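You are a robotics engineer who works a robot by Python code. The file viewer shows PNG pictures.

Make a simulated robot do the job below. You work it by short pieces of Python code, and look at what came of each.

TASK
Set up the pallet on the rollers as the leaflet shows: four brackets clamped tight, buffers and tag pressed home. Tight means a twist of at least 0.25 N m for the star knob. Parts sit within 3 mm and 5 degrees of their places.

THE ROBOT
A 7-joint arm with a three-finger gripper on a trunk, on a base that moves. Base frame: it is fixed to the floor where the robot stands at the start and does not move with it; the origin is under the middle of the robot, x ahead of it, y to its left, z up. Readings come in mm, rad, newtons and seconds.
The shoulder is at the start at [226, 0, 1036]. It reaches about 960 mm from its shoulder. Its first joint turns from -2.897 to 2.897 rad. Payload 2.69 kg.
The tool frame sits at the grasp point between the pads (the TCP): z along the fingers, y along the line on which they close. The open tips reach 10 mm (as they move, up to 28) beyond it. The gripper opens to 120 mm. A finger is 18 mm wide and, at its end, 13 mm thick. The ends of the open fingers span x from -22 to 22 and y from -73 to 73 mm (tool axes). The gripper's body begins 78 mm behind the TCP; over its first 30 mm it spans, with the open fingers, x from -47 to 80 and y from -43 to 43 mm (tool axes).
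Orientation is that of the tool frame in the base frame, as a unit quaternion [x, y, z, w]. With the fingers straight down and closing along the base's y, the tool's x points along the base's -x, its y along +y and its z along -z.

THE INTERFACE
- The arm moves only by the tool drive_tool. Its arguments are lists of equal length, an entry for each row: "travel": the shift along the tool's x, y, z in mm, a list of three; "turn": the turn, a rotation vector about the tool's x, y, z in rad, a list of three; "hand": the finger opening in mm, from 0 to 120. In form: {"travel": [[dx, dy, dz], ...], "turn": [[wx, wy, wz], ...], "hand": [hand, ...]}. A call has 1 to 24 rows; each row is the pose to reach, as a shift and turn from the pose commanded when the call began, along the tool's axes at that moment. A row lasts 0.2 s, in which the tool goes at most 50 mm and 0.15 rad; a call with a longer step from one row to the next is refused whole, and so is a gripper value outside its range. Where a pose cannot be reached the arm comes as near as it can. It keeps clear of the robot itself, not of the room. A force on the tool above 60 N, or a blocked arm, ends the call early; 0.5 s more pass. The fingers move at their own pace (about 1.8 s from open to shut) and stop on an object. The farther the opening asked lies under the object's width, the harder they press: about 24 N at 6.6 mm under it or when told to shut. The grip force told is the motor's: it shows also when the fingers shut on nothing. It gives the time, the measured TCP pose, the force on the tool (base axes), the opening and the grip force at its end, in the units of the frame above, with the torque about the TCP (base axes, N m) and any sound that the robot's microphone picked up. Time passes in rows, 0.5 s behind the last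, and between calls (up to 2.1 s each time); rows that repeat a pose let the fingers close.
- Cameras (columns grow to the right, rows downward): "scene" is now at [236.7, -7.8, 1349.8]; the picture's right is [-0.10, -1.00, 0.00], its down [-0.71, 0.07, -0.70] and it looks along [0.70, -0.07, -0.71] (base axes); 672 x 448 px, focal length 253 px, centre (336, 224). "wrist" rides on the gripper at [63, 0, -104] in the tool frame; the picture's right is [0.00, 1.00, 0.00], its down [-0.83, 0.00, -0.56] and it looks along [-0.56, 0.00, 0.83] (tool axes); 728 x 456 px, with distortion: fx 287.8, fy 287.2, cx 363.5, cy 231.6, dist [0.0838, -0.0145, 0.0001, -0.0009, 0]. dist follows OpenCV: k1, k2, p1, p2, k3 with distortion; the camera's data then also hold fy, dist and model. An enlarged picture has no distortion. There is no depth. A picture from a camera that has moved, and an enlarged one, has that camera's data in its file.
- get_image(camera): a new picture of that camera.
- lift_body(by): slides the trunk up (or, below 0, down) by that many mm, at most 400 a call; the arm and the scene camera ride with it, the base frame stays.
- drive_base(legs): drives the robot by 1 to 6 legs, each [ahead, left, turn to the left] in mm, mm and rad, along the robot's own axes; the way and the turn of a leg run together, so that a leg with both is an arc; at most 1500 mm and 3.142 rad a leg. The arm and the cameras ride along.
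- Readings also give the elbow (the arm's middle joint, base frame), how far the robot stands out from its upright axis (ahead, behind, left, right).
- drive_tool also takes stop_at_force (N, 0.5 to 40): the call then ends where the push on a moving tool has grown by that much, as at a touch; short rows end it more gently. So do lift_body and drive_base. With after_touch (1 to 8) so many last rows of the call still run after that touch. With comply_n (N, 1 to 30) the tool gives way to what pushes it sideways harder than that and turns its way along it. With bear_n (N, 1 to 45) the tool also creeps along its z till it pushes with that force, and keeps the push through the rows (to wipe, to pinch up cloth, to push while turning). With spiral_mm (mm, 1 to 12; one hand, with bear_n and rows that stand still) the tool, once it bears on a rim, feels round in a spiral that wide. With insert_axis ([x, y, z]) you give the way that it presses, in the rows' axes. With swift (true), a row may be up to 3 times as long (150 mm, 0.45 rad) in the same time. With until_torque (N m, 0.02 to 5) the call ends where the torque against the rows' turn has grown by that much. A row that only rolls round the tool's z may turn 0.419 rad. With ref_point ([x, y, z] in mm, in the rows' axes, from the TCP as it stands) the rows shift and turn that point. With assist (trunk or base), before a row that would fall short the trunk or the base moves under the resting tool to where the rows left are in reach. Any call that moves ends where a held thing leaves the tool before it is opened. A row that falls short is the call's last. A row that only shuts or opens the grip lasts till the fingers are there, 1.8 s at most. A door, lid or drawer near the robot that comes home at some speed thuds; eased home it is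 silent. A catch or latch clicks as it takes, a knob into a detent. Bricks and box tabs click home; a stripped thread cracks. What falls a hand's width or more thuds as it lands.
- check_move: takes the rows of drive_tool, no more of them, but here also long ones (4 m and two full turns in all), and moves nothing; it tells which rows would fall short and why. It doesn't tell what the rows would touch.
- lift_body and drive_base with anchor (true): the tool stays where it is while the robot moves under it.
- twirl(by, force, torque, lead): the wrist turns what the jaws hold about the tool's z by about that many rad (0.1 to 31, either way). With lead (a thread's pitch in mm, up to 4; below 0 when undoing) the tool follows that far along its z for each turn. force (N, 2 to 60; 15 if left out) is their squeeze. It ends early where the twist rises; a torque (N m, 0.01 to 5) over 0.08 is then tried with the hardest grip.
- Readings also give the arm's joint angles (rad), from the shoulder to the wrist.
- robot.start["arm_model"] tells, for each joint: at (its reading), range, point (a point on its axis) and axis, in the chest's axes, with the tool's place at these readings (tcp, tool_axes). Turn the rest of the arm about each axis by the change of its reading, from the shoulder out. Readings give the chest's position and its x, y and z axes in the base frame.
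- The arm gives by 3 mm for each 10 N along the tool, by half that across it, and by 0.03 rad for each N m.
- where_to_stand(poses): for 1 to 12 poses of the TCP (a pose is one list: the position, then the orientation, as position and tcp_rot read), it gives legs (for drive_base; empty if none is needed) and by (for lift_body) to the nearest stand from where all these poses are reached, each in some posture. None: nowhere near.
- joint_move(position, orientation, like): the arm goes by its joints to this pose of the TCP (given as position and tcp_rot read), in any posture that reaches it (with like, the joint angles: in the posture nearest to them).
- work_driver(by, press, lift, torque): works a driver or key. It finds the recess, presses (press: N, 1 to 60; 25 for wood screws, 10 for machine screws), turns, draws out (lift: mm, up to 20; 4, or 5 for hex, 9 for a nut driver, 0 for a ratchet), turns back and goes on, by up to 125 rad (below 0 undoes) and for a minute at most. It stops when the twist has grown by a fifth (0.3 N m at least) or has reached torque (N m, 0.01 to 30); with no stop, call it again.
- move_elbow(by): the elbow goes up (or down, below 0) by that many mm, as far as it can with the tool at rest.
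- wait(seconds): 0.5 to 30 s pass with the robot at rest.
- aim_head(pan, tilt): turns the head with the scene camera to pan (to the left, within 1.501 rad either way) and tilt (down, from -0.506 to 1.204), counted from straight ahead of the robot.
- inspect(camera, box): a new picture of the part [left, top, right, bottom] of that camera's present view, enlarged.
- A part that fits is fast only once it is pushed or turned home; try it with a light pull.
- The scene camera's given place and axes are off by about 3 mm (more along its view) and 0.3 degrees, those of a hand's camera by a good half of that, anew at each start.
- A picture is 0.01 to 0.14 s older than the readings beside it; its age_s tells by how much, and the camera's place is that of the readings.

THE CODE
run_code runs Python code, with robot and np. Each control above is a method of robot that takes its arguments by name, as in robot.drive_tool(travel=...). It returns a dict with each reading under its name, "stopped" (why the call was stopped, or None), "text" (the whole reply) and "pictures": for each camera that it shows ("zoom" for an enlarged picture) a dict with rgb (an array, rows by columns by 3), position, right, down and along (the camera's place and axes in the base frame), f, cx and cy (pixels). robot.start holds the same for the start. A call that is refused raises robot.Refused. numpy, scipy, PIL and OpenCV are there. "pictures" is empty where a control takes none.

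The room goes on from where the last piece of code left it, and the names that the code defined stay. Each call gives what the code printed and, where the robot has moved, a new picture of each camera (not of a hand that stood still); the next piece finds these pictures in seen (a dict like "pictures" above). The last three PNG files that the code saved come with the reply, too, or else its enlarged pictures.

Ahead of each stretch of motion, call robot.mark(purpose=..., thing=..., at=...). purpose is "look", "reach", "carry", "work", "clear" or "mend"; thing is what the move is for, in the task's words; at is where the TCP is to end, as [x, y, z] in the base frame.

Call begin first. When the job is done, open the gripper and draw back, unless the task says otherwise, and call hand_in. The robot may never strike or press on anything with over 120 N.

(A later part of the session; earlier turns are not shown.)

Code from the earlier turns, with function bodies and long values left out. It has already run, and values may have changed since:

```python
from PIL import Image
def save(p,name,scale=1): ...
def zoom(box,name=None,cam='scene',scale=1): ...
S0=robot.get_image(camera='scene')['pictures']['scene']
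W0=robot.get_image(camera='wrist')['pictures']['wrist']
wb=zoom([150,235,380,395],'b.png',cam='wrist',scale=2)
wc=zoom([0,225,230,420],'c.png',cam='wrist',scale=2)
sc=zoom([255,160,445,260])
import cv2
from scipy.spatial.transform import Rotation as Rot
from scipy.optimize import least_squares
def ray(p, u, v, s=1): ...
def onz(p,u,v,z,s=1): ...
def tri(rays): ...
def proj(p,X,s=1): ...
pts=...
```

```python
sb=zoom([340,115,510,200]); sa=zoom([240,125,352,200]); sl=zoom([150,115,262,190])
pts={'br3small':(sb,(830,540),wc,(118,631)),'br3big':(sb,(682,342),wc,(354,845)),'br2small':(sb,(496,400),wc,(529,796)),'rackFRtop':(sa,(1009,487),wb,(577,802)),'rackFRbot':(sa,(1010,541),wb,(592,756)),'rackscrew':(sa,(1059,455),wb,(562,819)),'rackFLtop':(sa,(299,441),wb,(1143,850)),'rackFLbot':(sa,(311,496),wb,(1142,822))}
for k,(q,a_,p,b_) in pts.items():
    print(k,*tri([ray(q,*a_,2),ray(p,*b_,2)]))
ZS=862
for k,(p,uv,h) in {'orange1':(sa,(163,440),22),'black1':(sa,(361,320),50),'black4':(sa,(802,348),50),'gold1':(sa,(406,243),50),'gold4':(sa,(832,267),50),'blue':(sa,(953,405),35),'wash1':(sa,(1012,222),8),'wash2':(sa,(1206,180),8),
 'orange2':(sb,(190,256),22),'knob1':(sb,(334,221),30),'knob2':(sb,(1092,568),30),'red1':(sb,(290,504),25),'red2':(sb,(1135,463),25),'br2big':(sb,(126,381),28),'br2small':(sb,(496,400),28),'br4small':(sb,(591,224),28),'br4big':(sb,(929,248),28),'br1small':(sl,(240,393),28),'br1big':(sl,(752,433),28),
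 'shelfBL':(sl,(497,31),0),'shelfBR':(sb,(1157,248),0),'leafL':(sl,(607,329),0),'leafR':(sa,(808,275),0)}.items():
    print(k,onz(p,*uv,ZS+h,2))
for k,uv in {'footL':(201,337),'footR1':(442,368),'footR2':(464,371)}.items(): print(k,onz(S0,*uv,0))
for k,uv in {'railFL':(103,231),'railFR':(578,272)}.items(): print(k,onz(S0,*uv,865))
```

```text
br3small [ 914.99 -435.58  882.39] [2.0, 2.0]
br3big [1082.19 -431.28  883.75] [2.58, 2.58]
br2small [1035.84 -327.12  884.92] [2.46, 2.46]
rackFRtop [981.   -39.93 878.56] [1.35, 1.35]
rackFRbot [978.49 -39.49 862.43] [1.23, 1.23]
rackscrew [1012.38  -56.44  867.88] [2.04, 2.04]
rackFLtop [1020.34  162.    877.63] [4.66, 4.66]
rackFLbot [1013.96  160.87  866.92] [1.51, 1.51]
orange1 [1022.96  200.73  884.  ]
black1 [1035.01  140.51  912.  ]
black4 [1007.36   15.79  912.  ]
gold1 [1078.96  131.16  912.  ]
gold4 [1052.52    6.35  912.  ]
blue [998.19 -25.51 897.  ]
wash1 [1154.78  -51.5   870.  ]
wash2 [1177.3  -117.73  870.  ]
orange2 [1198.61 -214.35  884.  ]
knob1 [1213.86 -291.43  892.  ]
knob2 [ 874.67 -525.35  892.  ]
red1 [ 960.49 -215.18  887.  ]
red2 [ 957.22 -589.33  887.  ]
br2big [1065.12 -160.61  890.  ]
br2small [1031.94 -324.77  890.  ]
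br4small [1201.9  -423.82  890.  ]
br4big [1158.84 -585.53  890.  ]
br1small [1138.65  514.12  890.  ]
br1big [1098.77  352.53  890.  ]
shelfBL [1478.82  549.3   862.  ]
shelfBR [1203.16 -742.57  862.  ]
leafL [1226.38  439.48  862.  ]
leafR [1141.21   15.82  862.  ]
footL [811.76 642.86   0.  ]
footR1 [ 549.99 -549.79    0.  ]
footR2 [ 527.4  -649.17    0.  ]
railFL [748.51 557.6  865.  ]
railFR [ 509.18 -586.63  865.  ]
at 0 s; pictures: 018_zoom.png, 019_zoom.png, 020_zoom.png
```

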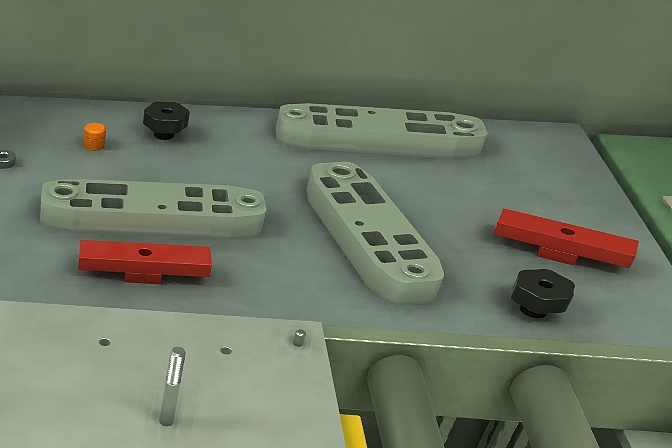

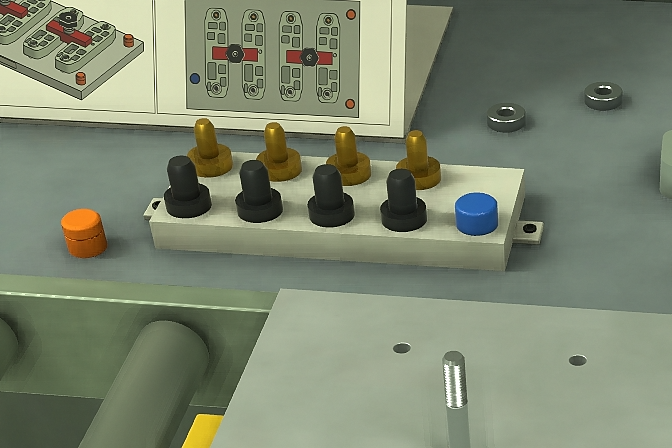

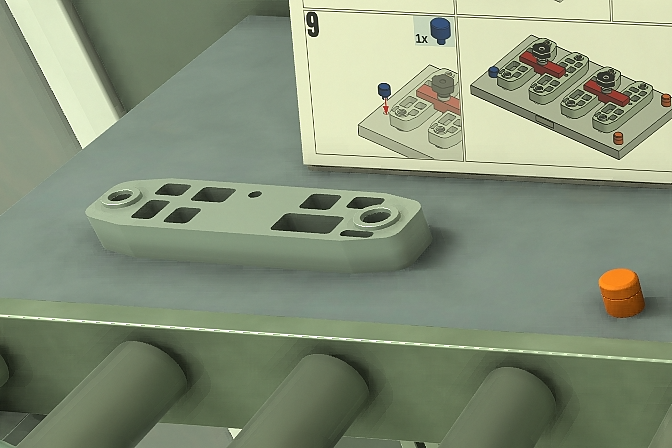

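```python
AM=robot.start['arm_model']
P_=np.array(AM['point']);A_=np.array(AM['axis']);A_/=np.linalg.norm(A_,axis=1)[:,None];Q0=np.array(AM['at']);RNG=np.array(AM['range'])
T0=np.eye(4);T0[:3,:3]=np.array(AM['tool_axes']).T;T0[:3,3]=AM['tcp']
def fk(q,allp=False):
    T=np.eye(4);pts=[]
    for i in range(7):
        pts.append(T[:3,:3]@P_[i]+T[:3,3])
        R=Rot.from_rotvec(A_[i]*(q[i]-Q0[i])).as_matrix();M=np.eye(4);M[:3,:3]=R;M[:3,3]=P_[i]-R@P_[i]
        T=T@M
    T=T@T0
    return (T,np.array(pts)) if allp else T
print(np.linalg.norm(P_[3]-P_[1]),np.linalg.norm(P_[5]-P_[3]))
for e in [0.035,0.3,0.6,1,2,2.56]:
    q=Q0.copy();q[3]=e;T,p=fk(q,True);print(e,np.linalg.norm(p[5]-p[1]))
TH=np.radians(-11.5)
def uv2xy(u,v,z=0): return np.array([u*np.cos(TH)-v*np.sin(TH),u*np.sin(TH)+v*np.cos(TH),z])
def xy2uv(p): return np.array([p[0]*np.cos(TH)+p[1]*np.sin(TH),-p[0]*np.sin(TH)+p[1]*np.cos(TH)])
def Rdown(yaw):
    # yaw 0: tool x along -X (camera on robot's side), y along +Y
    return Rot.from_euler('z',yaw)*Rot.from_quat([0,1,0,0])
def pose(u,v,z,yaw): return list(uv2xy(u,v,z))+list(Rdown(TH+yaw).as_quat())
sets={'pins':[pose(986,344,920,0),pose(1031,344,980,0),pose(984,216,920,0),pose(690,199,930,0),pose(690,-75,930,0),pose(690,17,990,0),pose(857,-75,930,0)],
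'br1':[pose(1010,648,900,np.pi/2),pose(773,199,930,0)],
'br4':[pose(1257,-259,900,np.pi/2)],
'br4+':[pose(1257,-259,900,np.pi/2),pose(773,-75,930,0)],
'knob1':[pose(1247,-44,900,0),pose(773,153,960,0)],
'most':[pose(1247,-44,900,0),pose(773,153,960,0),pose(1257,-259,900,np.pi/2),pose(773,-75,930,0),pose(773,-29,960,0),pose(1142,180,890,0)]}
for k,s in sets.items():
    r=robot.where_to_stand(poses=s);print(k,r['text'])
```

```text
361.70504558272336 361.76022445813464
0.035 721.1365174201268
0.3 722.4782165578983
0.6 708.7200001274849
1 665.7221200791463
2 448.44111894911873
2.56 274.08498670862804
pins legs: [[300.0, 225.0, 0.0]]
by: 0.0
br1 legs: [[375.0, 225.0, 0.0]]
by: 0.0
br4 legs: [[450.0, -150.0, 0.0], [0.0, 0.0, -0.262]]
by: 0.0
br4+ legs: [[375.0, -225.0, 0.0], [0.0, 0.0, -0.262]]
by: -100.0
knob1 legs: [[450.0, -150.0, 0.0], [0.0, 0.0, -0.262]]
by: 0.0
most legs: [[375.0, -225.0, 0.0], [0.0, 0.0, -0.262]]
by: -100.0
at 0 s; pictures: scene, wrist
```

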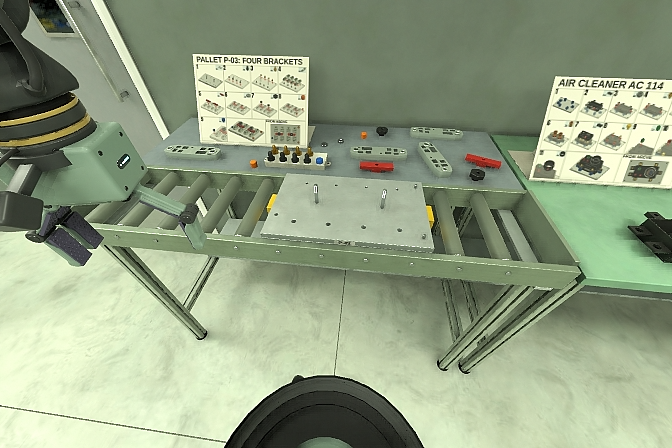

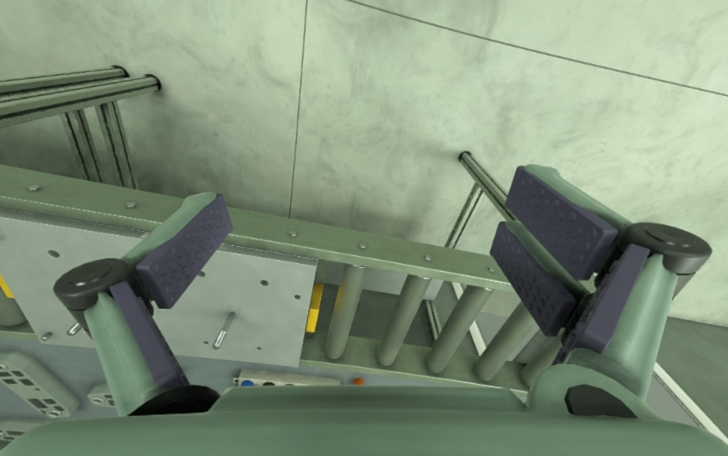

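```python
def ik(Tt,q0,w=0.0):
    def res(q):
        T=fk(q)
        return np.r_[(T[:3,3]-Tt[:3,3])/100,Rot.from_matrix(T[:3,:3]@Tt[:3,:3].T).as_rotvec()*3,0.01*(q-q0),w*((q-RNG.mean(1))/(RNG[:,1]-RNG[:,0])*2)**5]
    s=least_squares(res,np.clip(q0,RNG[:,0]+1e-3,RNG[:,1]-1e-3),bounds=(RNG[:,0],RNG[:,1]))
    T,p=fk(s.x,True)
    return s.x,np.linalg.norm(T[:3,3]-Tt[:3,3]),np.linalg.norm(Rot.from_matrix(T[:3,:3]@Tt[:3,:3].T).as_rotvec()),p[3]
def Tch(dx,dy,z,yaw):
    T=np.eye(4);T[:3,:3]=Rdown(yaw).as_matrix();T[:3,3]=[100+dx,dy,z-1037];return T
for z in [900,1000]:
  for dx,dy in [(700,0),(650,0),(500,0),(350,0),(250,0),(200,0),(160,100),(160,-100),(160,-200),(160,200),(450,300),(450,-400)]:
    q,e,er,el=ik(Tch(dx,dy,z,0),Q0,0.02)
    print(z,dx,dy,q,round(e,1),round(er,3),el+[0,0,1037])
```

```text
900 700 0 [-0.32  1.73  1.6   0.62 -1.69 -1.68 -0.31] 0.0 0.0 [ 449.15   76.83 1091.98]
900 650 0 [-0.53  1.75  1.58  1.06 -1.73 -1.65 -0.53] 0.0 0.0 [ 422.76  150.29 1100.82]
900 500 0 [-0.91  1.77  1.48  1.77 -1.79 -1.61 -0.88] 0.0 0.0 [ 344.75  255.36 1112.66]
900 350 0 [-1.18  1.78  1.36  2.28 -1.87 -1.59 -1.13] 0.0 0.0 [ 265.44  310.78 1119.9 ]
900 250 0 [-1.34  1.79  1.24  2.57 -1.97 -1.57 -1.26] 2.3 0.006 [ 211.55  332.63 1125.01]
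900 200 0 [-1.35  1.79  1.19  2.57 -2.08 -1.6  -1.26] 33.3 0.076 [ 207.48  332.73 1129.57]
900 160 100 [-1.9   1.76  1.17  2.57 -2.1  -1.64 -0.72] 40.5 0.092 [  17.66  342.41 1119.51]
900 160 -100 [-0.81  1.83  1.19  2.57 -2.12 -1.58 -1.8 ] 40.5 0.092 [ 361.33  227.08 1141.75]
900 160 -200 [-0.46  1.83  1.26  2.56 -1.97 -1.52 -2.13] 0.0 0.0 [ 424.24  122.34 1140.6 ]
900 160 200 [-2.21  1.73  1.23  2.56 -1.94 -1.62 -0.38] 0.0 0.0 [ -85.45  302.91 1105.43]
900 450 300 [-1.41  1.76  1.5   1.61 -1.77 -1.63 -0.21] 0.0 0.0 [ 191.85  342.59 1107.91]
900 450 -400 [ 0.05  1.77  1.56  1.33 -1.76 -1.63 -1.39] 0.0 0.0 [ 450.72  -53.18 1107.71]
1000 700 0 [-0.11  1.85  1.59  0.21 -1.65 -1.83 -0.11] 2.7 0.007 [ 447.9     2.81 1135.94]
1000 650 0 [-0.47  1.89  1.55  0.9  -1.81 -1.79 -0.46] 0.0 0.0 [ 420.63  123.16 1150.4 ]
1000 500 0 [-0.89  1.9   1.35  1.66 -1.92 -1.75 -0.84] 0.0 0.0 [ 340.15  240.44 1160.88]
1000 350 0 [-1.18  1.9   1.15  2.16 -2.08 -1.72 -1.09] 0.0 0.0 [ 257.76  298.63 1166.46]
1000 250 0 [-1.36  1.89  0.96  2.42 -2.24 -1.69 -1.21] 0.0 0.0 [ 197.92  321.73 1170.17]
1000 200 0 [-1.46  1.89  0.83  2.54 -2.36 -1.68 -1.25] 0.0 0.0 [ 164.32  329.33 1172.03]
1000 160 100 [-1.99  1.84  0.79  2.56 -2.37 -1.72 -0.75] 0.0 0.0 [ -15.55  320.96 1157.27]
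1000 160 -100 [-0.96  1.93  0.8   2.56 -2.4  -1.64 -1.78] 0.0 0.0 [ 309.83  254.79 1184.93]
1000 160 -200 [-0.49  1.94  0.98  2.41 -2.25 -1.65 -2.06] 0.0 0.0 [ 404.06  128.09 1185.21]
1000 160 200 [-2.2   1.83  0.96  2.41 -2.21 -1.75 -0.35] 0.0 0.0 [ -79.06  293.09 1150.45]
1000 450 300 [-1.38  1.89  1.4   1.49 -1.88 -1.76 -0.17] 0.0 0.0 [ 197.99  327.   1156.6 ]
1000 450 -400 [ 0.09  1.9   1.49  1.2  -1.86 -1.76 -1.33] 0.0 0.0 [ 434.7   -66.09 1157.16]
at 0 s; pictures: none, as the robot has not moved
```

```python
def ray(p,u,v,s=1):
    # u,v: continuous coords in a picture upscaled s times
    u=u/s; v=v/s
    if p.get('dist') is not None:
        K=np.array([[p['f'],0,p['cx']],[0,p['fy'],p['cy']],[0,0,1]])
        x,y=cv2.undistortPoints(np.array([[[u,v]]],float),K,np.array(p['dist'],float)).ravel()
    else:
        x=(u-p['cx'])/p['f']; y=(v-p['cy'])/p['f']
    d=np.array(p['along'])+x*np.array(p['right'])+y*np.array(p['down'])
    return np.array(p['position'],float),d/np.linalg.norm(d)
def proj(p,X,s=1):
    X=np.atleast_2d(X)-np.array(p['position'])
    c=np.c_[X@p['right'],X@p['down'],X@p['along']]
    x=c[:,0]/c[:,2];y=c[:,1]/c[:,2]
    if p.get('dist') is not None:
        k1,k2,p1,p2,k3=p['dist'];r2=x*x+y*y;f=1+k1*r2+k2*r2*r2+k3*r2**3
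        x,y=x*f+2*p1*x*y+p2*(r2+2*x*x),y*f+p1*(r2+2*y*y)+2*p2*x*y
    return np.c_[x*p['f']+p['cx'],y*p.get('fy',p['f'])+p['cy']]*s
tiles0={}
for k,b in {'palL':[255,168,367,243],'palR':[335,175,447,250],'rack':[240,125,352,200],'mid':[325,115,437,190],'right':[398,118,510,193],'left':[150,115,262,190]}.items():
    tiles0[k]=zoom(b)
tiles0['wL']=zoom([205,255,326,375],cam='wrist')
save(tiles0['palL'],'a.png')
sh=uv2xy(445,375); base=sh[:2]-[226,0]; print(base)
robot.mark(purpose='reach',thing='black pins in the rack',at=[463.9+base[0],207.8+base[1],1107])
r=robot.drive_base(legs=[[float(base[0]),float(base[1]),0.0]])
print(r['text'])
```

```text
[284.83 278.75]
clock: 3.6
position: [749.2, 485.3, 1107.4]
tcp_rot: [-0.001, 1.0, 0.001, 0.0]
force: [0.1, 0.3, -0.4]
torque: [-0.01, 0.0, -0.02]
width: 120.0
finger_force: 0.0
joint angles: [-1.817, 1.89, 0.853, 2.03, -2.232, -2.004, -0.485]
elbow: [456.7, 605.8, 1171.0]
trunk travel left (down, up): [-614.0, -1.0]
robot x, y, heading: [283.9, 277.1, 0.004]
stands out: [514.0, 306.0, 407.0, 306.0]
chest position: [411.1, 278.0, 1037.1]
chest axes: [[1.0, 0.003, -0.0002], [-0.003, 1.0, -0.0002], [0.0002, 0.0002, 1.0]]
head pan, tilt: [-0.096, 0.789]
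at 4 s; pictures: scene, wrist, a.png
```

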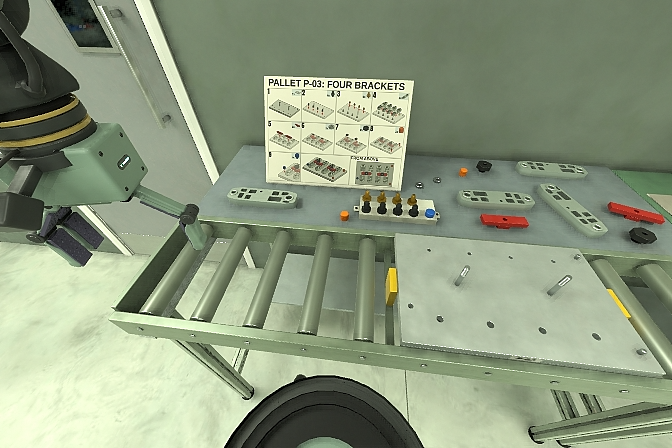

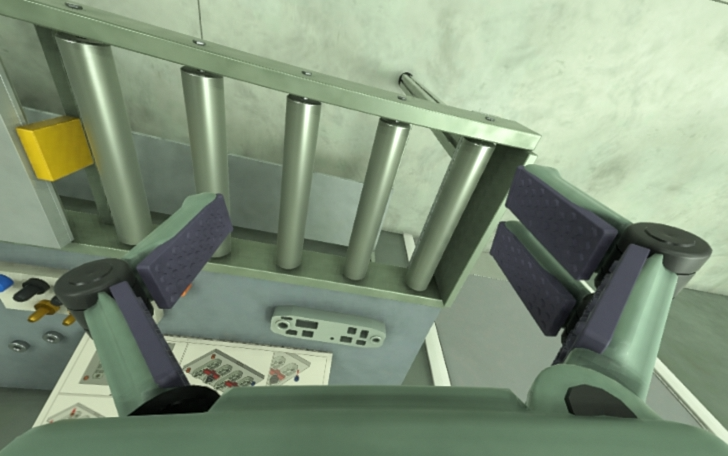

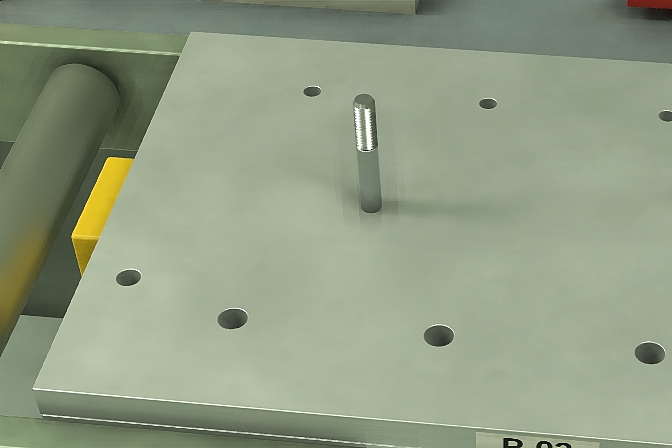

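```python
tiles1={}
tiles1['rack']=zoom([335,168,447,243],'a.png',scale=2)
tiles1['pal']=zoom([385,225,660,385],'b.png',scale=2)
tiles1['wrack']=zoom([0,255,121,365],'c.png',cam='wrist',scale=2)
tiles1['wbr1']=zoom([265,290,392,365],cam='wrist')
tiles1['left']=zoom([208,160,320,235])
R1=r
print(tiles1['rack']['position'])
```

```text
[ 522.5  268.9 1350.4]
at 4 s; pictures: a.png, b.png, c.png
```

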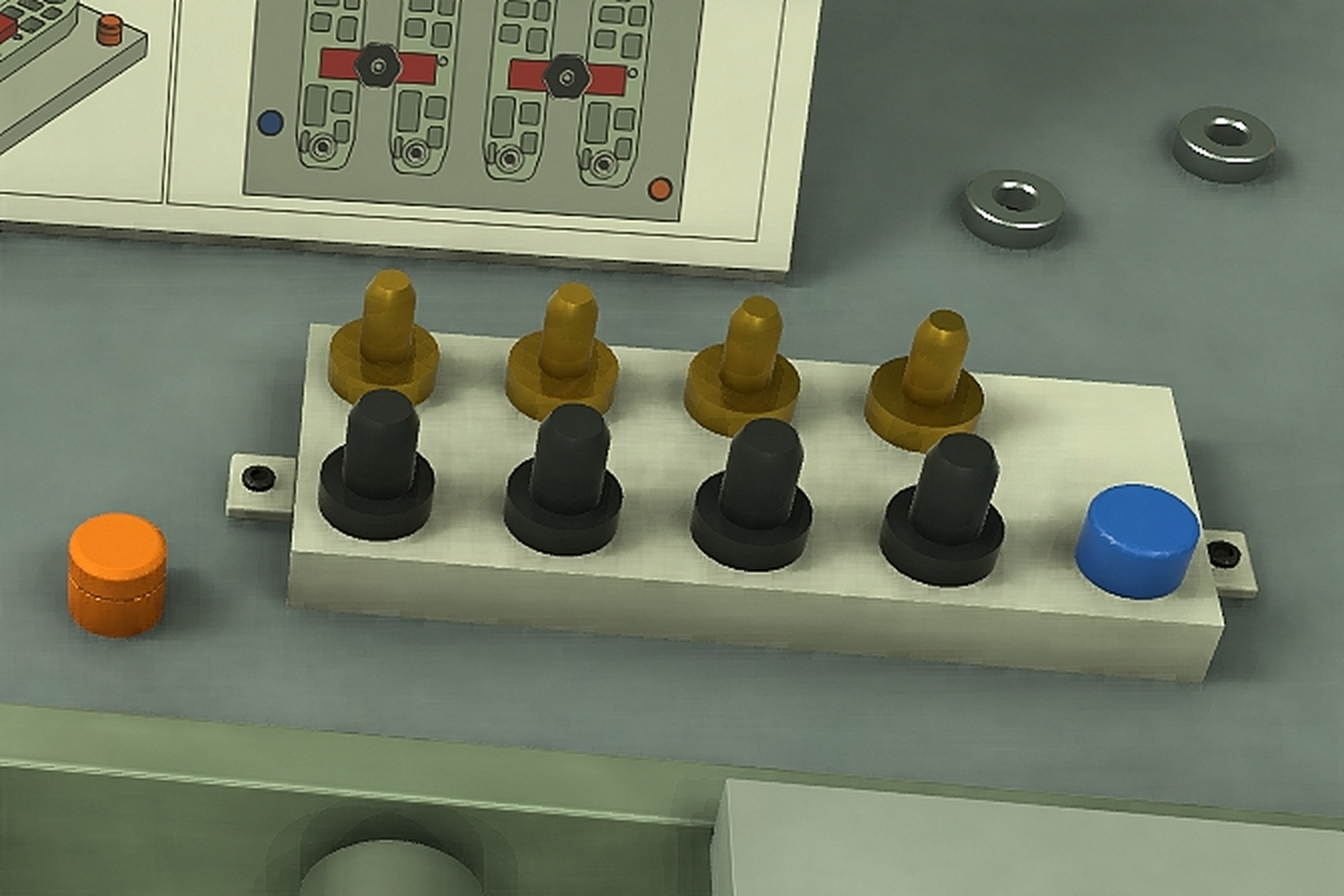

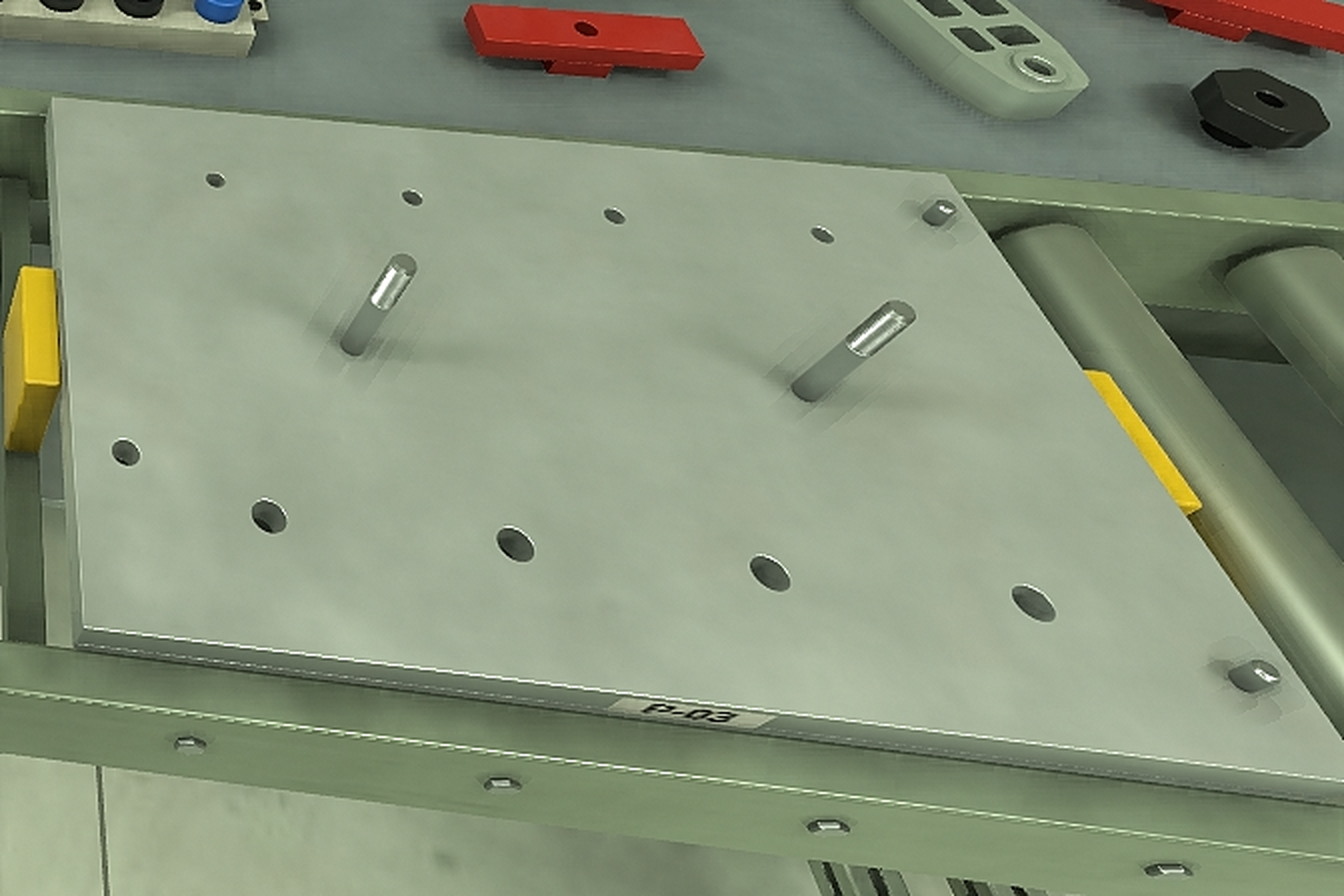

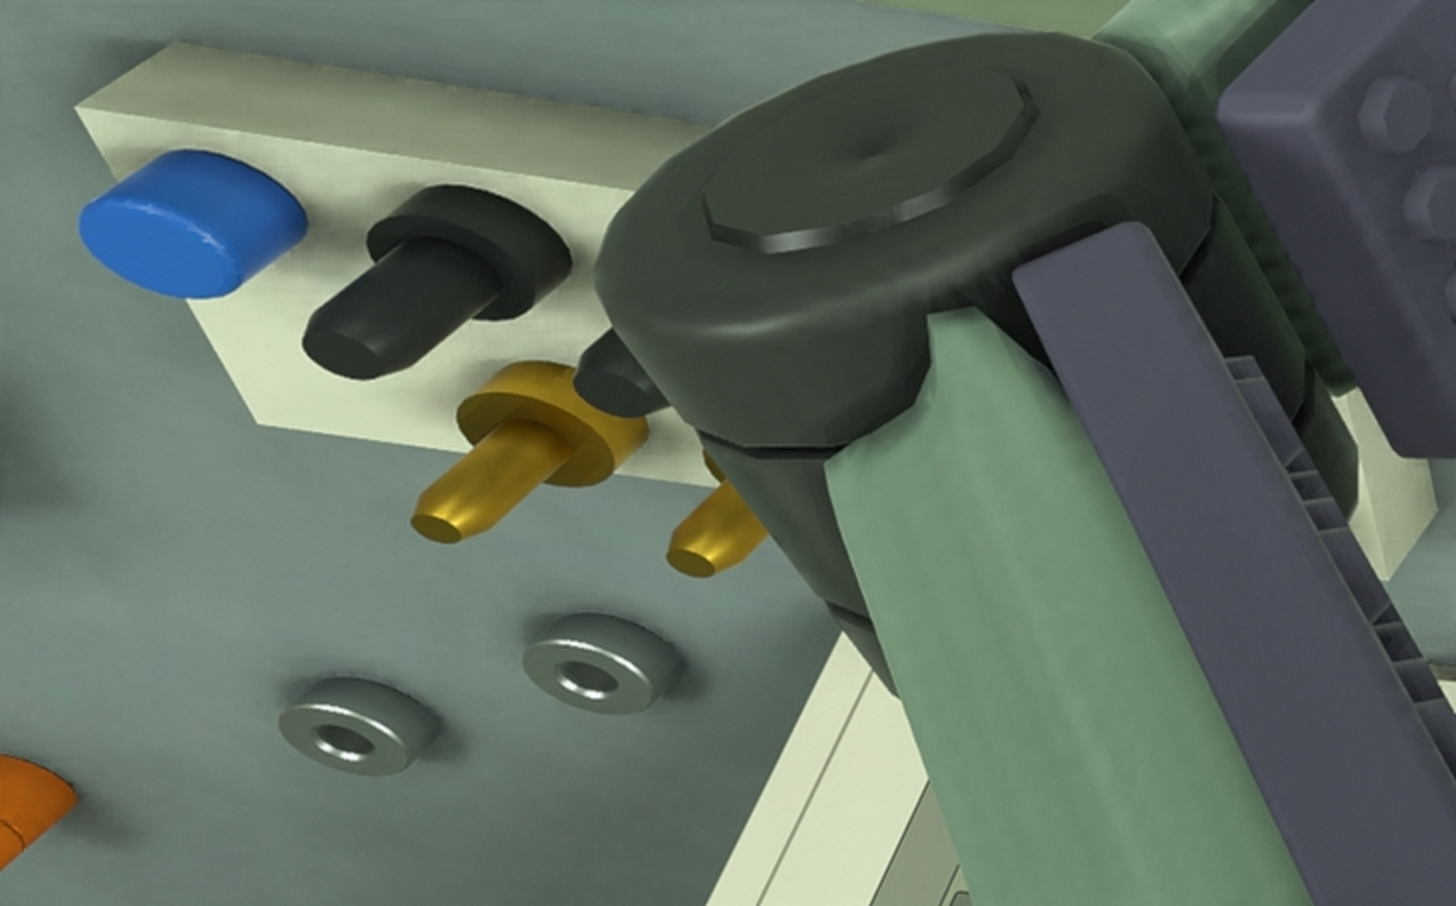

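```python
OBS=[]  # (meta, cam, name, u, v, sigma_px)
def meta(p): return {k:v for k,v in p.items() if k!='rgb'}
def add(p,cam,d,s=2,sig=1.0):
    m=meta(p)
    for k,(u,v) in d.items(): OBS.append((m,cam,k,u/s,v/s,sig))
add(sc,'s',{'tag':(150,479),'F1':(273,527),'F2':(518,547),'F3':(767,568),'F4':(1023,589),'B1':(368,259),'B2':(576,273),'B3':(788,288),'B4':(1005,303),'S1':(429,270),'S2':(920,303),'cFL':(37,610),'cBL':(225,189),'cBR':(1176,253),'dF':(1199,627),'dB':(1138,272)})
add(wb,'w',{'tag':(894,356),'F1':(706,275),'B1':(682,642),'B2':(391,604),'S1':(445,630),'cFL':(1000,182),'cBL':(903,750),'rFRt':(577,802),'rFRb':(592,756)})
add(wc,'w',{'F4':(332,131),'S2':(408,490),'cBR':(290,532),'dF':(59,61),'dB':(301,510),'br3s':(118,631),'br3b':(354,845),'br2s':(529,796)})
add(sb,'s',{'br3s':(830,540),'br3b':(682,342),'br2s':(496,400),'red1':(290,504),'knob2':(1092,568)})
add(sa,'s',{'rFRt':(1009,487),'rFRb':(1010,541),'rFLt':(299,441),'rFLb':(311,496),'rBRt':(1048,338),'k1':(361,320),'k2':(505,329),'k3':(653,338),'k4':(802,347),'g1':(406,243),'g2':(547,251),'g3':(689,259),'g4':(832,267),'blue':(953,405),'w1':(1012,222),'w2':(1206,180),'o1':(162,439)})
add(tiles1['rack'],'s',{'rFRt':(1224,625),'rFRb':(1202,682),'rFLt':(291,549),'rFLb':(288,605),'rBRt':(1171,388),'k1':(384,406),'k2':(575,420),'k3':(770,435),'k4':(968,450),'g1':(392,280),'g2':(574,293),'g3':(759,306),'g4':(947,320),'blue':(1144,520),'w1':(1015,196),'w2':(1226,131),'o1':(117,543),'cBL':(729,779)})
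add(tiles1['pal'],'s',{'tag':(126,452),'F1':(269,516),'F2':(516,544),'F3':(770,572),'F4':(1033,603),'B1':(215,180),'B2':(412,197),'B3':(614,215),'B4':(822,234),'S1':(404,262),'S2':(902,309),'cFL':(84,628),'cBL':(52,98),'cBR':(946,175),'dF':(1266,672),'dB':(946,208),'br3s':(1038,66),'red1':(587,29),'knob2':(1270,98)})
add(tiles1['wrack'],'w',{'rFRt':(75,106),'rFRb':(177,42),'rBRt':(258,423),'k4':(343,354),'g4':(436,528),'g3':(691,562),'blue':(159,247),'w1':(588,680),'w2':(345,740)})
CAL={'s':np.zeros(6),'w':np.zeros(6)}
def corr(m,cam,c=None):
    c=CAL[cam] if c is None else c
    B=np.c_[m['right'],m['down'],m['along']]
    U,_,Vt=np.linalg.svd(B);B=U@Vt
    B2=B@Rot.from_rotvec(c[3:]).as_matrix()
    o=dict(m);o['position']=np.array(m['position'])+B@c[:3];o['right'],o['down'],o['along']=B2.T
    return o
PT={}
def bundle(verbose=True):
    names=sorted({o[2] for o in OBS if sum(x[2]==o[2] for x in OBS)>1})
    X0=np.array([tri([ray(o[0],o[3],o[4]) for o in OBS if o[2]==n])[0] for n in names])
    ms={id(o[0]):(o[0],o[1]) for o in OBS}
    flat=[i for i,n in enumerate(names) if n in('tag','F1','F2','F3','F4','B1','B2','B3','B4','cFL','cBL','cBR')]
    def res(x):
        X=x[12:].reshape(-1,3);out=[]
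        cm={k:corr(m,c,x[:6] if c=='s' else x[6:12]) for k,(m,c) in ms.items()}
        for m,c,n,u,v,s in OBS:
            if n in names: out+=list((proj(cm[id(m)],X[names.index(n)])[0]-[u,v])/s)
        out+=list(x[:6]/[2,2,3,.005,.005,.005])+list(x[6:12]/[1.2,1.2,1.8,.003,.003,.003])
        out+=list((X[flat,2]-X[flat,2].mean())/0.2)
        return np.array(out)
    s=least_squares(res,np.r_[CAL['s'],CAL['w'],X0.ravel()],x_scale=np.r_[[1,1,1,.002,.002,.002]*2,np.ones(X0.size)])
    CAL['s'],CAL['w']=s.x[:6],s.x[6:12]
    for n,X in zip(names,s.x[12:].reshape(-1,3)):
        PT[n]=X
        if verbose: print(n,X,xy2uv(X))
    print('rms',np.sqrt(np.mean(s.fun**2)),CAL['s'][:3],np.degrees(CAL['s'][3:]),CAL['w'][:3],np.degrees(CAL['w'][3:]))
bundle()
```

```text
B1 [872.78  19.2  885.91] [851.43 192.82]
B2 [854.24 -68.73 885.92] [850.8  102.96]
B3 [ 835.47 -156.52  885.92] [849.9   13.18]
B4 [ 816.43 -244.7   885.93] [848.82 -77.01]
F1 [712.49  56.2  885.92] [686.98 197.11]
F2 [693.47 -31.95 885.93] [685.92 106.95]
F3 [ 674.58 -119.68  885.93] [684.9   17.21]
F4 [ 655.44 -207.72  885.95] [683.69 -72.88]
S1 [781.35  -6.96 945.97] [767.05 148.95]
S2 [ 742.85 -182.85  946.45] [764.39 -31.08]
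blue [992.26 -25.12 894.54] [977.35 173.21]
br2s [1022.35 -319.96  889.75] [1065.61 -109.71]
br3b [1066.12 -420.93  889.52] [1128.63 -199.93]
br3s [ 903.07 -425.61  888.66] [ 969.79 -237.02]
cBL [932.21  82.61 885.9 ] [897.02 266.8 ]
cBR [ 843.66 -327.24  885.94] [ 891.96 -152.48]
cFL [679.16 137.54 885.92] [638.11 270.18]
dB [ 818.36 -299.81  896.17] [ 861.71 -130.64]
dF [ 623.54 -257.52  896.25] [ 662.36 -128.04]
g1 [1072.15  129.6   910.  ] [1024.79  340.75]
g2 [1063.82   88.51  909.73] [1024.82  298.83]
g3 [1054.42   47.39  910.07] [1023.8   256.66]
g4 [1045.53    6.15  910.2 ] [1023.32  214.47]
k1 [1028.79  139.15  909.67] [980.4  341.46]
k2 [1019.47   98.32  910.11] [979.41 299.59]
k3 [1010.45   56.91  910.17] [978.82 257.22]
k4 [1001.76   15.38  909.94] [978.58 214.79]
knob2 [ 870.9  -520.09  890.1 ] [ 957.11 -336.02]
o1 [1019.88  199.33  881.17] [959.67 398.66]
rBRt [1050.03  -56.08  881.58] [1040.13  154.39]
rFLb [1014.    160.25  863.76] [961.69 359.19]
rFLt [1014.56  160.48  881.13] [962.2  359.53]
rFRb [971.42 -39.08 863.64] [959.71 155.38]
rFRt [971.24 -38.99 881.51] [959.52 155.42]
red1 [ 953.25 -212.44  886.53] [976.46 -18.13]
tag [742.76 102.72 885.91] [707.37 248.74]
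w1 [1139.79  -50.56  871.61] [1126.98  177.7 ]
w2 [1161.61 -115.58  871.71] [1161.33  118.32]
rms 0.3610494688365177 [ 0.2  -0.22  5.98] [-0.2  -0.04  0.01] [ 0.14 -0.26 -2.07] [ 0.19 -0.19 -0.12]
at 4 s; pictures: none, as the robot has not moved
```

```python
print({k:v for k,v in r.items() if k not in('pictures','text')})
TH=np.radians(-12.2)
def circ(c,rad,n=72,R=None):
    a=np.linspace(0,2*np.pi,n,endpoint=False)
    P=np.c_[rad*np.cos(a),rad*np.sin(a),0*a]
    if R is not None: P=P@R.T
    return np.array(c)+P
def overlay(p,cam,curves,name,s=2,cal=True):
    m=corr(meta(p),cam) if cal else meta(p)
    im=np.array(Image.fromarray(p['rgb']).resize((p['rgb'].shape[1]*s,p['rgb'].shape[0]*s),Image.LANCZOS))
    for C in curves:
        for u,v in proj(m,C,s):
            if 0<=u<im.shape[1] and 0<=v<im.shape[0]: cv2.circle(im,(int((u-.5)*16),int((v-.5)*16)),14,(255,0,255),-1,cv2.LINE_AA,4)
    Image.fromarray(im).save(name)
cs=[]
for k,rp in [('k4',8),('g4',6),('k1',8),('g1',6)]:
    c=PT[k]
    cs+=[circ([c[0],c[1],881.5],13,36),circ([c[0],c[1],889.5],13,36),circ([c[0],c[1],889.5],rp,24),circ([c[0],c[1],910],rp-2.3,18)]
c=PT['blue'];cs+=[circ([c[0],c[1],881.5],13,36),circ([c[0],c[1],895.5],13,36)]
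c=PT['o1'];cs+=[circ([c[0],c[1],863.6],10,36),circ([c[0],c[1],881.6],10,36)]
c=PT['w1'];cs+=[circ([c[0],c[1],863.6],13,36),circ([c[0],c[1],871.6],13,36),circ([c[0],c[1],871.6],5.5,18)]
overlay(tiles1['rack'],'s',cs,'a.png')
overlay(tiles1['wrack'],'w',cs,'b.png')
overlay(tiles0['wL'],'w',[circ(PT['F1'],6,24),circ(PT['B1'],4.5,24),circ(PT['tag'],5,24),circ(PT['S1'],5,24),circ(PT['S1']-[0,0,60],5,24)],'c.png')
```

```text
{'stopped': None, 'clock': 3.6, 'position': [749.2, 485.3, 1107.4], 'tcp_rot': [-0.001, 1.0, 0.001, 0.0], 'force': [0.1, 0.3, -0.4], 'torque': [-0.01, 0.0, -0.02], 'width': 120.0, 'finger_force': 0.0, 'joint angles': [-1.817, 1.89, 0.853, 2.03, -2.232, -2.004, -0.485], 'elbow': [456.7, 605.8, 1171.0], 'trunk travel left (down, up)': [-614.0, -1.0], 'robot x, y, heading': [283.9, 277.1, 0.004], 'stands out': [514.0, 306.0, 407.0, 306.0], 'chest position': [411.1, 278.0, 1037.1], 'chest axes': [[1.0, 0.003, -0.0002], [-0.003, 1.0, -0.0002], [0.0002, 0.0002, 1.0]], 'head pan, tilt': [-0.096, 0.789]}
at 4 s; pictures: a.png, b.png, c.png
```

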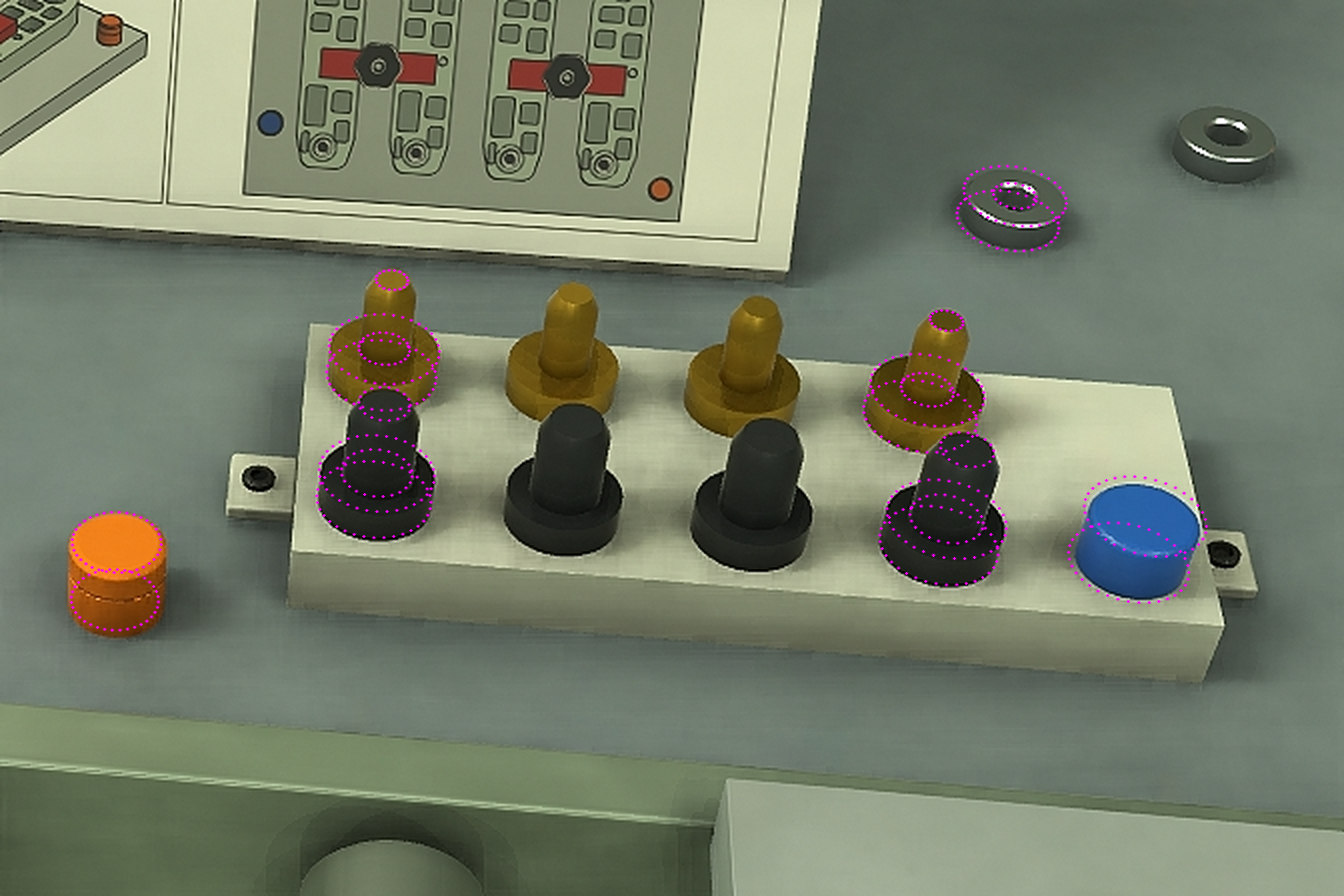

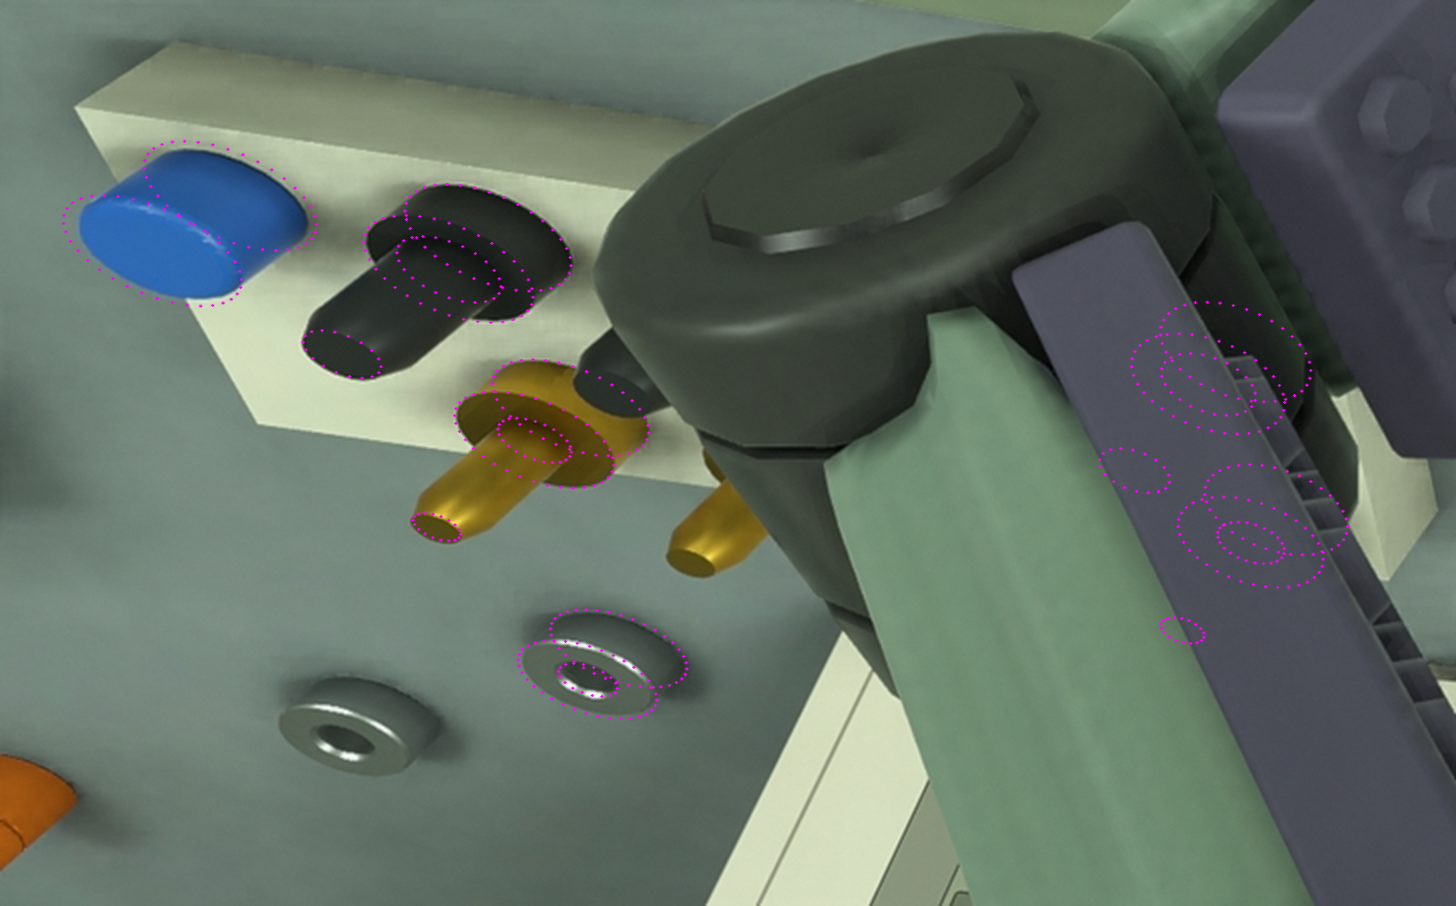

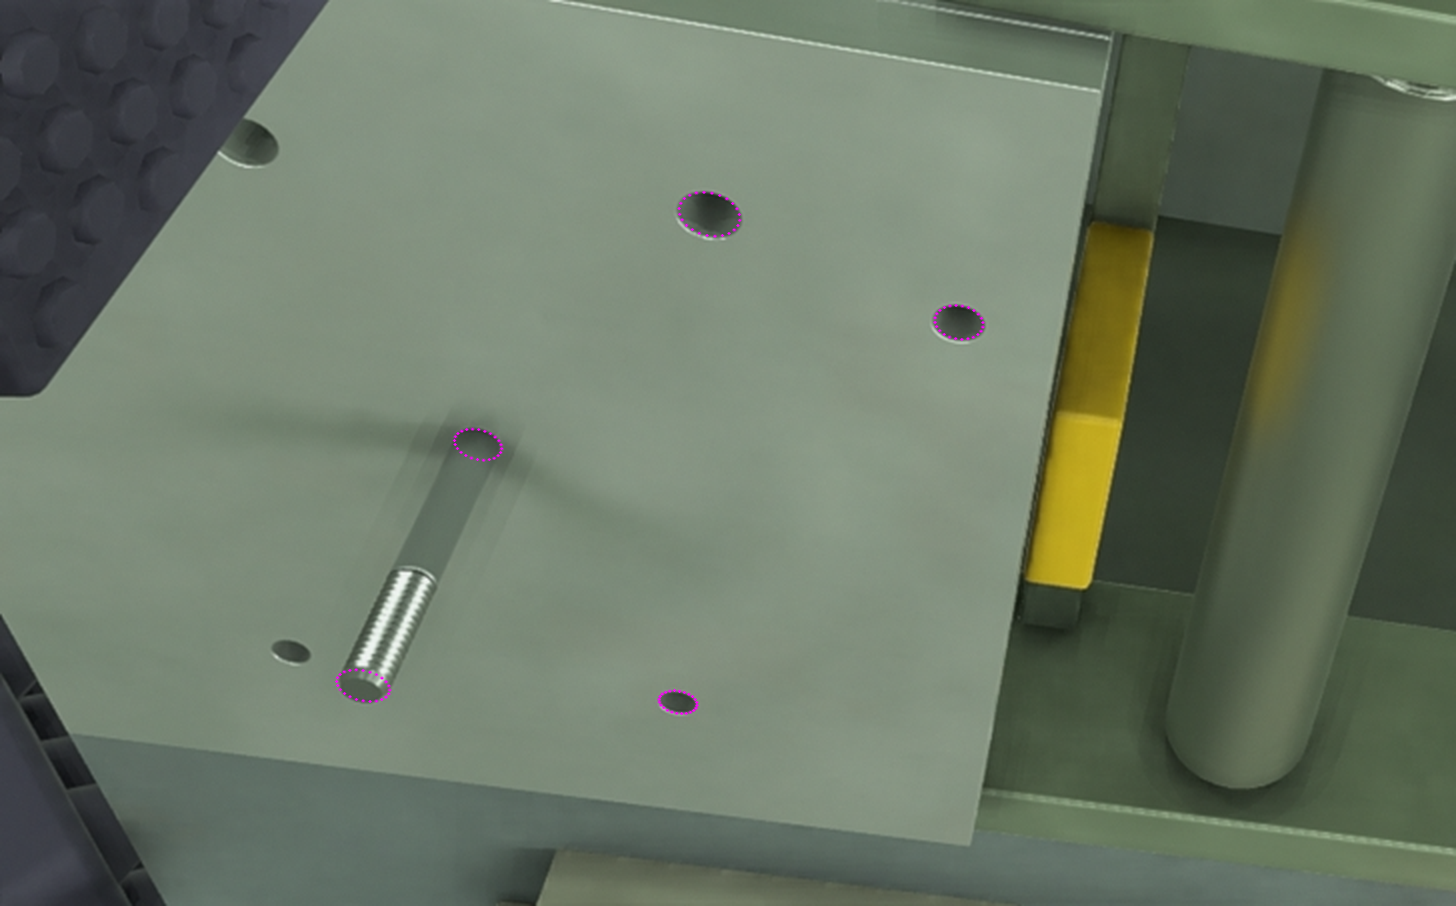

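```python
from scipy.spatial.transform import Slerp
class St: pass
G=St(); G.p=np.array(r['position'],float); G.R=Rdown(0.003); G.h=120.0; G.r=r
def meas(r=None):
    r=r or G.r; return np.array(r['position'],float),Rot.from_quat(r['tcp_rot'])
def plan(wps,vmax=45,wmax=0.135,acc=18,blend=25,vend=None):
    """wps: list of (pos,Rot or None,hand or None). Rounded polyline, sampled into rows."""
    P=[G.p.copy()];Rs=[G.R];H=[G.h]
    for p,R,h in wps:
        P.append(np.array(p,float));Rs.append(Rs[-1] if R is None else R);H.append(H[-1] if h is None else h)
    P=np.array(P)
    L=[max(np.linalg.norm(P[i+1]-P[i]),(Rs[i].inv()*Rs[i+1]).magnitude()*vmax/wmax,1e-3) for i in range(len(P)-1)]
    S=np.r_[0,np.cumsum(L)];sl=Slerp(S,Rot.concatenate(Rs))
    lin=lambda s:np.array([np.interp(s,S,P[:,k]) for k in range(3)])
    def at(s):
        for i in range(1,len(P)-1):
            b=min(blend,L[i-1]/2,L[i]/2)
            if abs(s-S[i])<b:
                t=(s-S[i]+b)/(2*b);return (1-t)**2*lin(S[i]-b)+2*t*(1-t)*P[i]+t*t*lin(S[i]+b)
        return lin(s)
    tot=S[-1];n=1;ve=acc if vend is None else vend
    while True:
        st=np.array([min(vmax,acc*(i+1),ve+acc*(n-1-i)) for i in range(n)])
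        if st.sum()>=tot: break
        n+=1
    ss=np.minimum(np.cumsum(st)*tot/st.sum(),tot)
    return [(at(s),sl(s),float(np.interp(s,S,H))) for s in ss]
def torows(rows):
    Ri=G.R.inv()
    return dict(travel=[[float(x) for x in Ri.apply(p-G.p)] for p,R,h in rows],turn=[[float(x) for x in (Ri*R).as_rotvec()] for p,R,h in rows],hand=[float(h) for p,R,h in rows])
def report(r):
    p,R=meas(r)
    print('t',r['clock'],'pos',p,'err',p-G.p,'rerr(mrad)',(R*G.R.inv()).as_rotvec()*1000,'F',r['force'],'T',r['torque'],'w',r['width'],'gf',r['finger_force'],'stop',r['stopped'])
    ex=[l for l in r['text'].split('\n') if l.split(':')[0] not in ('clock','position','tcp_rot','force','torque','width','finger_force','elbow','trunk travel left (down, up)','robot x, y, heading','stands out','chest position','chest axes','head pan, tilt')]
    print('   ',' | '.join(ex))
def run(rows,**kw):
    assert len(rows)<=24,len(rows)
    r=robot.drive_tool(**torows(rows),**kw)
    G.r=r;G.p,G.R,G.h=rows[-1][0].copy(),rows[-1][1],rows[-1][2]
    report(r)
    return r
def go(wps,kw={},**k):
    return run(plan(wps,**k),**kw)
def chk(wps,**k):
    print(robot.check_move(**torows(plan(wps,**k)[:24]))['text'])
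def Z(p,z): return np.array([p[0],p[1],z],float)
R0=Rdown(TH)
tgt=Z(PT['k1'],965)
wps=[(Z(PT['k1'],1010)+[-25,30,0],R0,34),(tgt,R0,28)]
chk(wps)
robot.mark(purpose='reach',thing='first black pin',at=list(Z(PT['k1'],920)))
r=go(wps)
```

```text
every row is in reach
t 7.0 pos [1029.6  139.8  965.8] err [0.81 0.65 0.8 ] rerr(mrad) [-0.42 -3.98  2.65] F [0.3, -0.2, 0.1] T [0.02, 0.01, 0.03] w 27.9 gf 0.0 stop None
    joint angles: [-0.565, 1.908, 1.485, 1.571, -1.906, -1.649, -0.82] | joints allow a turn about the tool's z of: [3.84, -2.269]
at 7 s; pictures: scene, wrist
```

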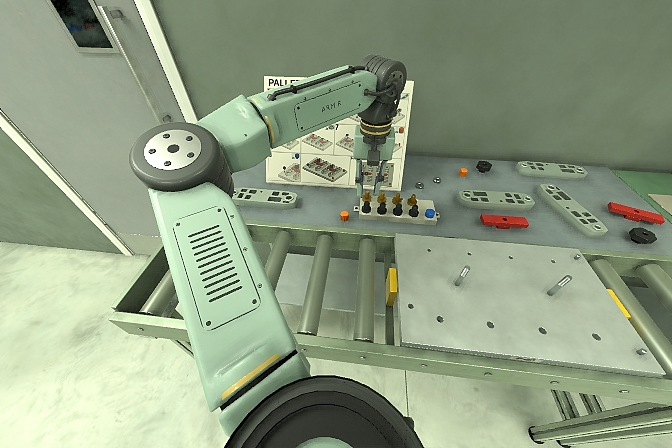

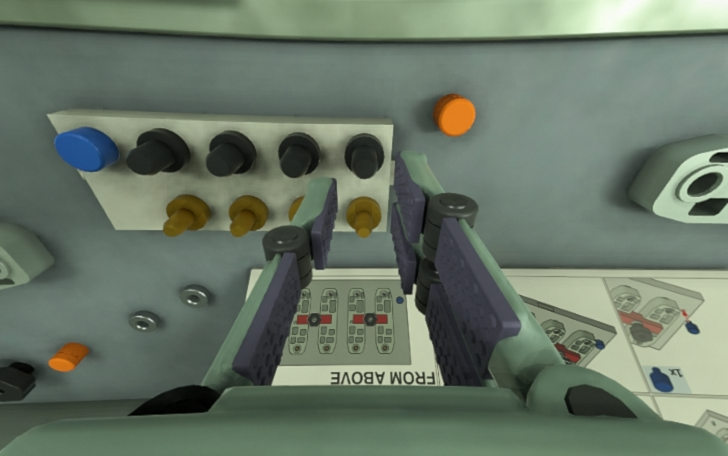

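```python
def box_at(cam,X,w=None):
    p=robot.get_image(camera=cam)['pictures'][cam]
    u,v=proj(corr(meta(p),cam[0]),X)[0]
    W,H=p['rgb'].shape[1],p['rgb'].shape[0]
    w=w or W/6; h=w*H/W
    l=min(max(u-w/2,0),W-w);t=min(max(v-h/2,0),H-h)
    return [int(round(l)),int(round(t)),int(round(l+w)),int(round(t+h))]
def look(cam,X,w=None): return zoom(box_at(cam,X,w),cam=cam)
def pincurves(c,z0,rp): return [circ([c[0],c[1],z0],13,36),circ([c[0],c[1],z0+8],13,36),circ([c[0],c[1],z0+8],rp,24),circ([c[0],c[1],z0+28.3],rp-2.3,18)]
z1=zoom([270,115,460,235],cam='wrist')
overlay(z1,'w',sum([pincurves(PT[k],881.5,8 if k[0]=='k' else 6) for k in ['k1','k2','g1']],[]),'a.png')
z2=look('scene',[1029,140,960])
save(z2,'b.png',2)
z3=zoom([40,100,280,250],cam='wrist')
overlay(z3,'w',sum([pincurves(PT[k],881.5,8 if k[0]=='k' else 6) for k in ['k3','k4','g3','g4']],[]),'c.png')
```

```text
at 7 s; pictures: a.png, b.png, c.png
```

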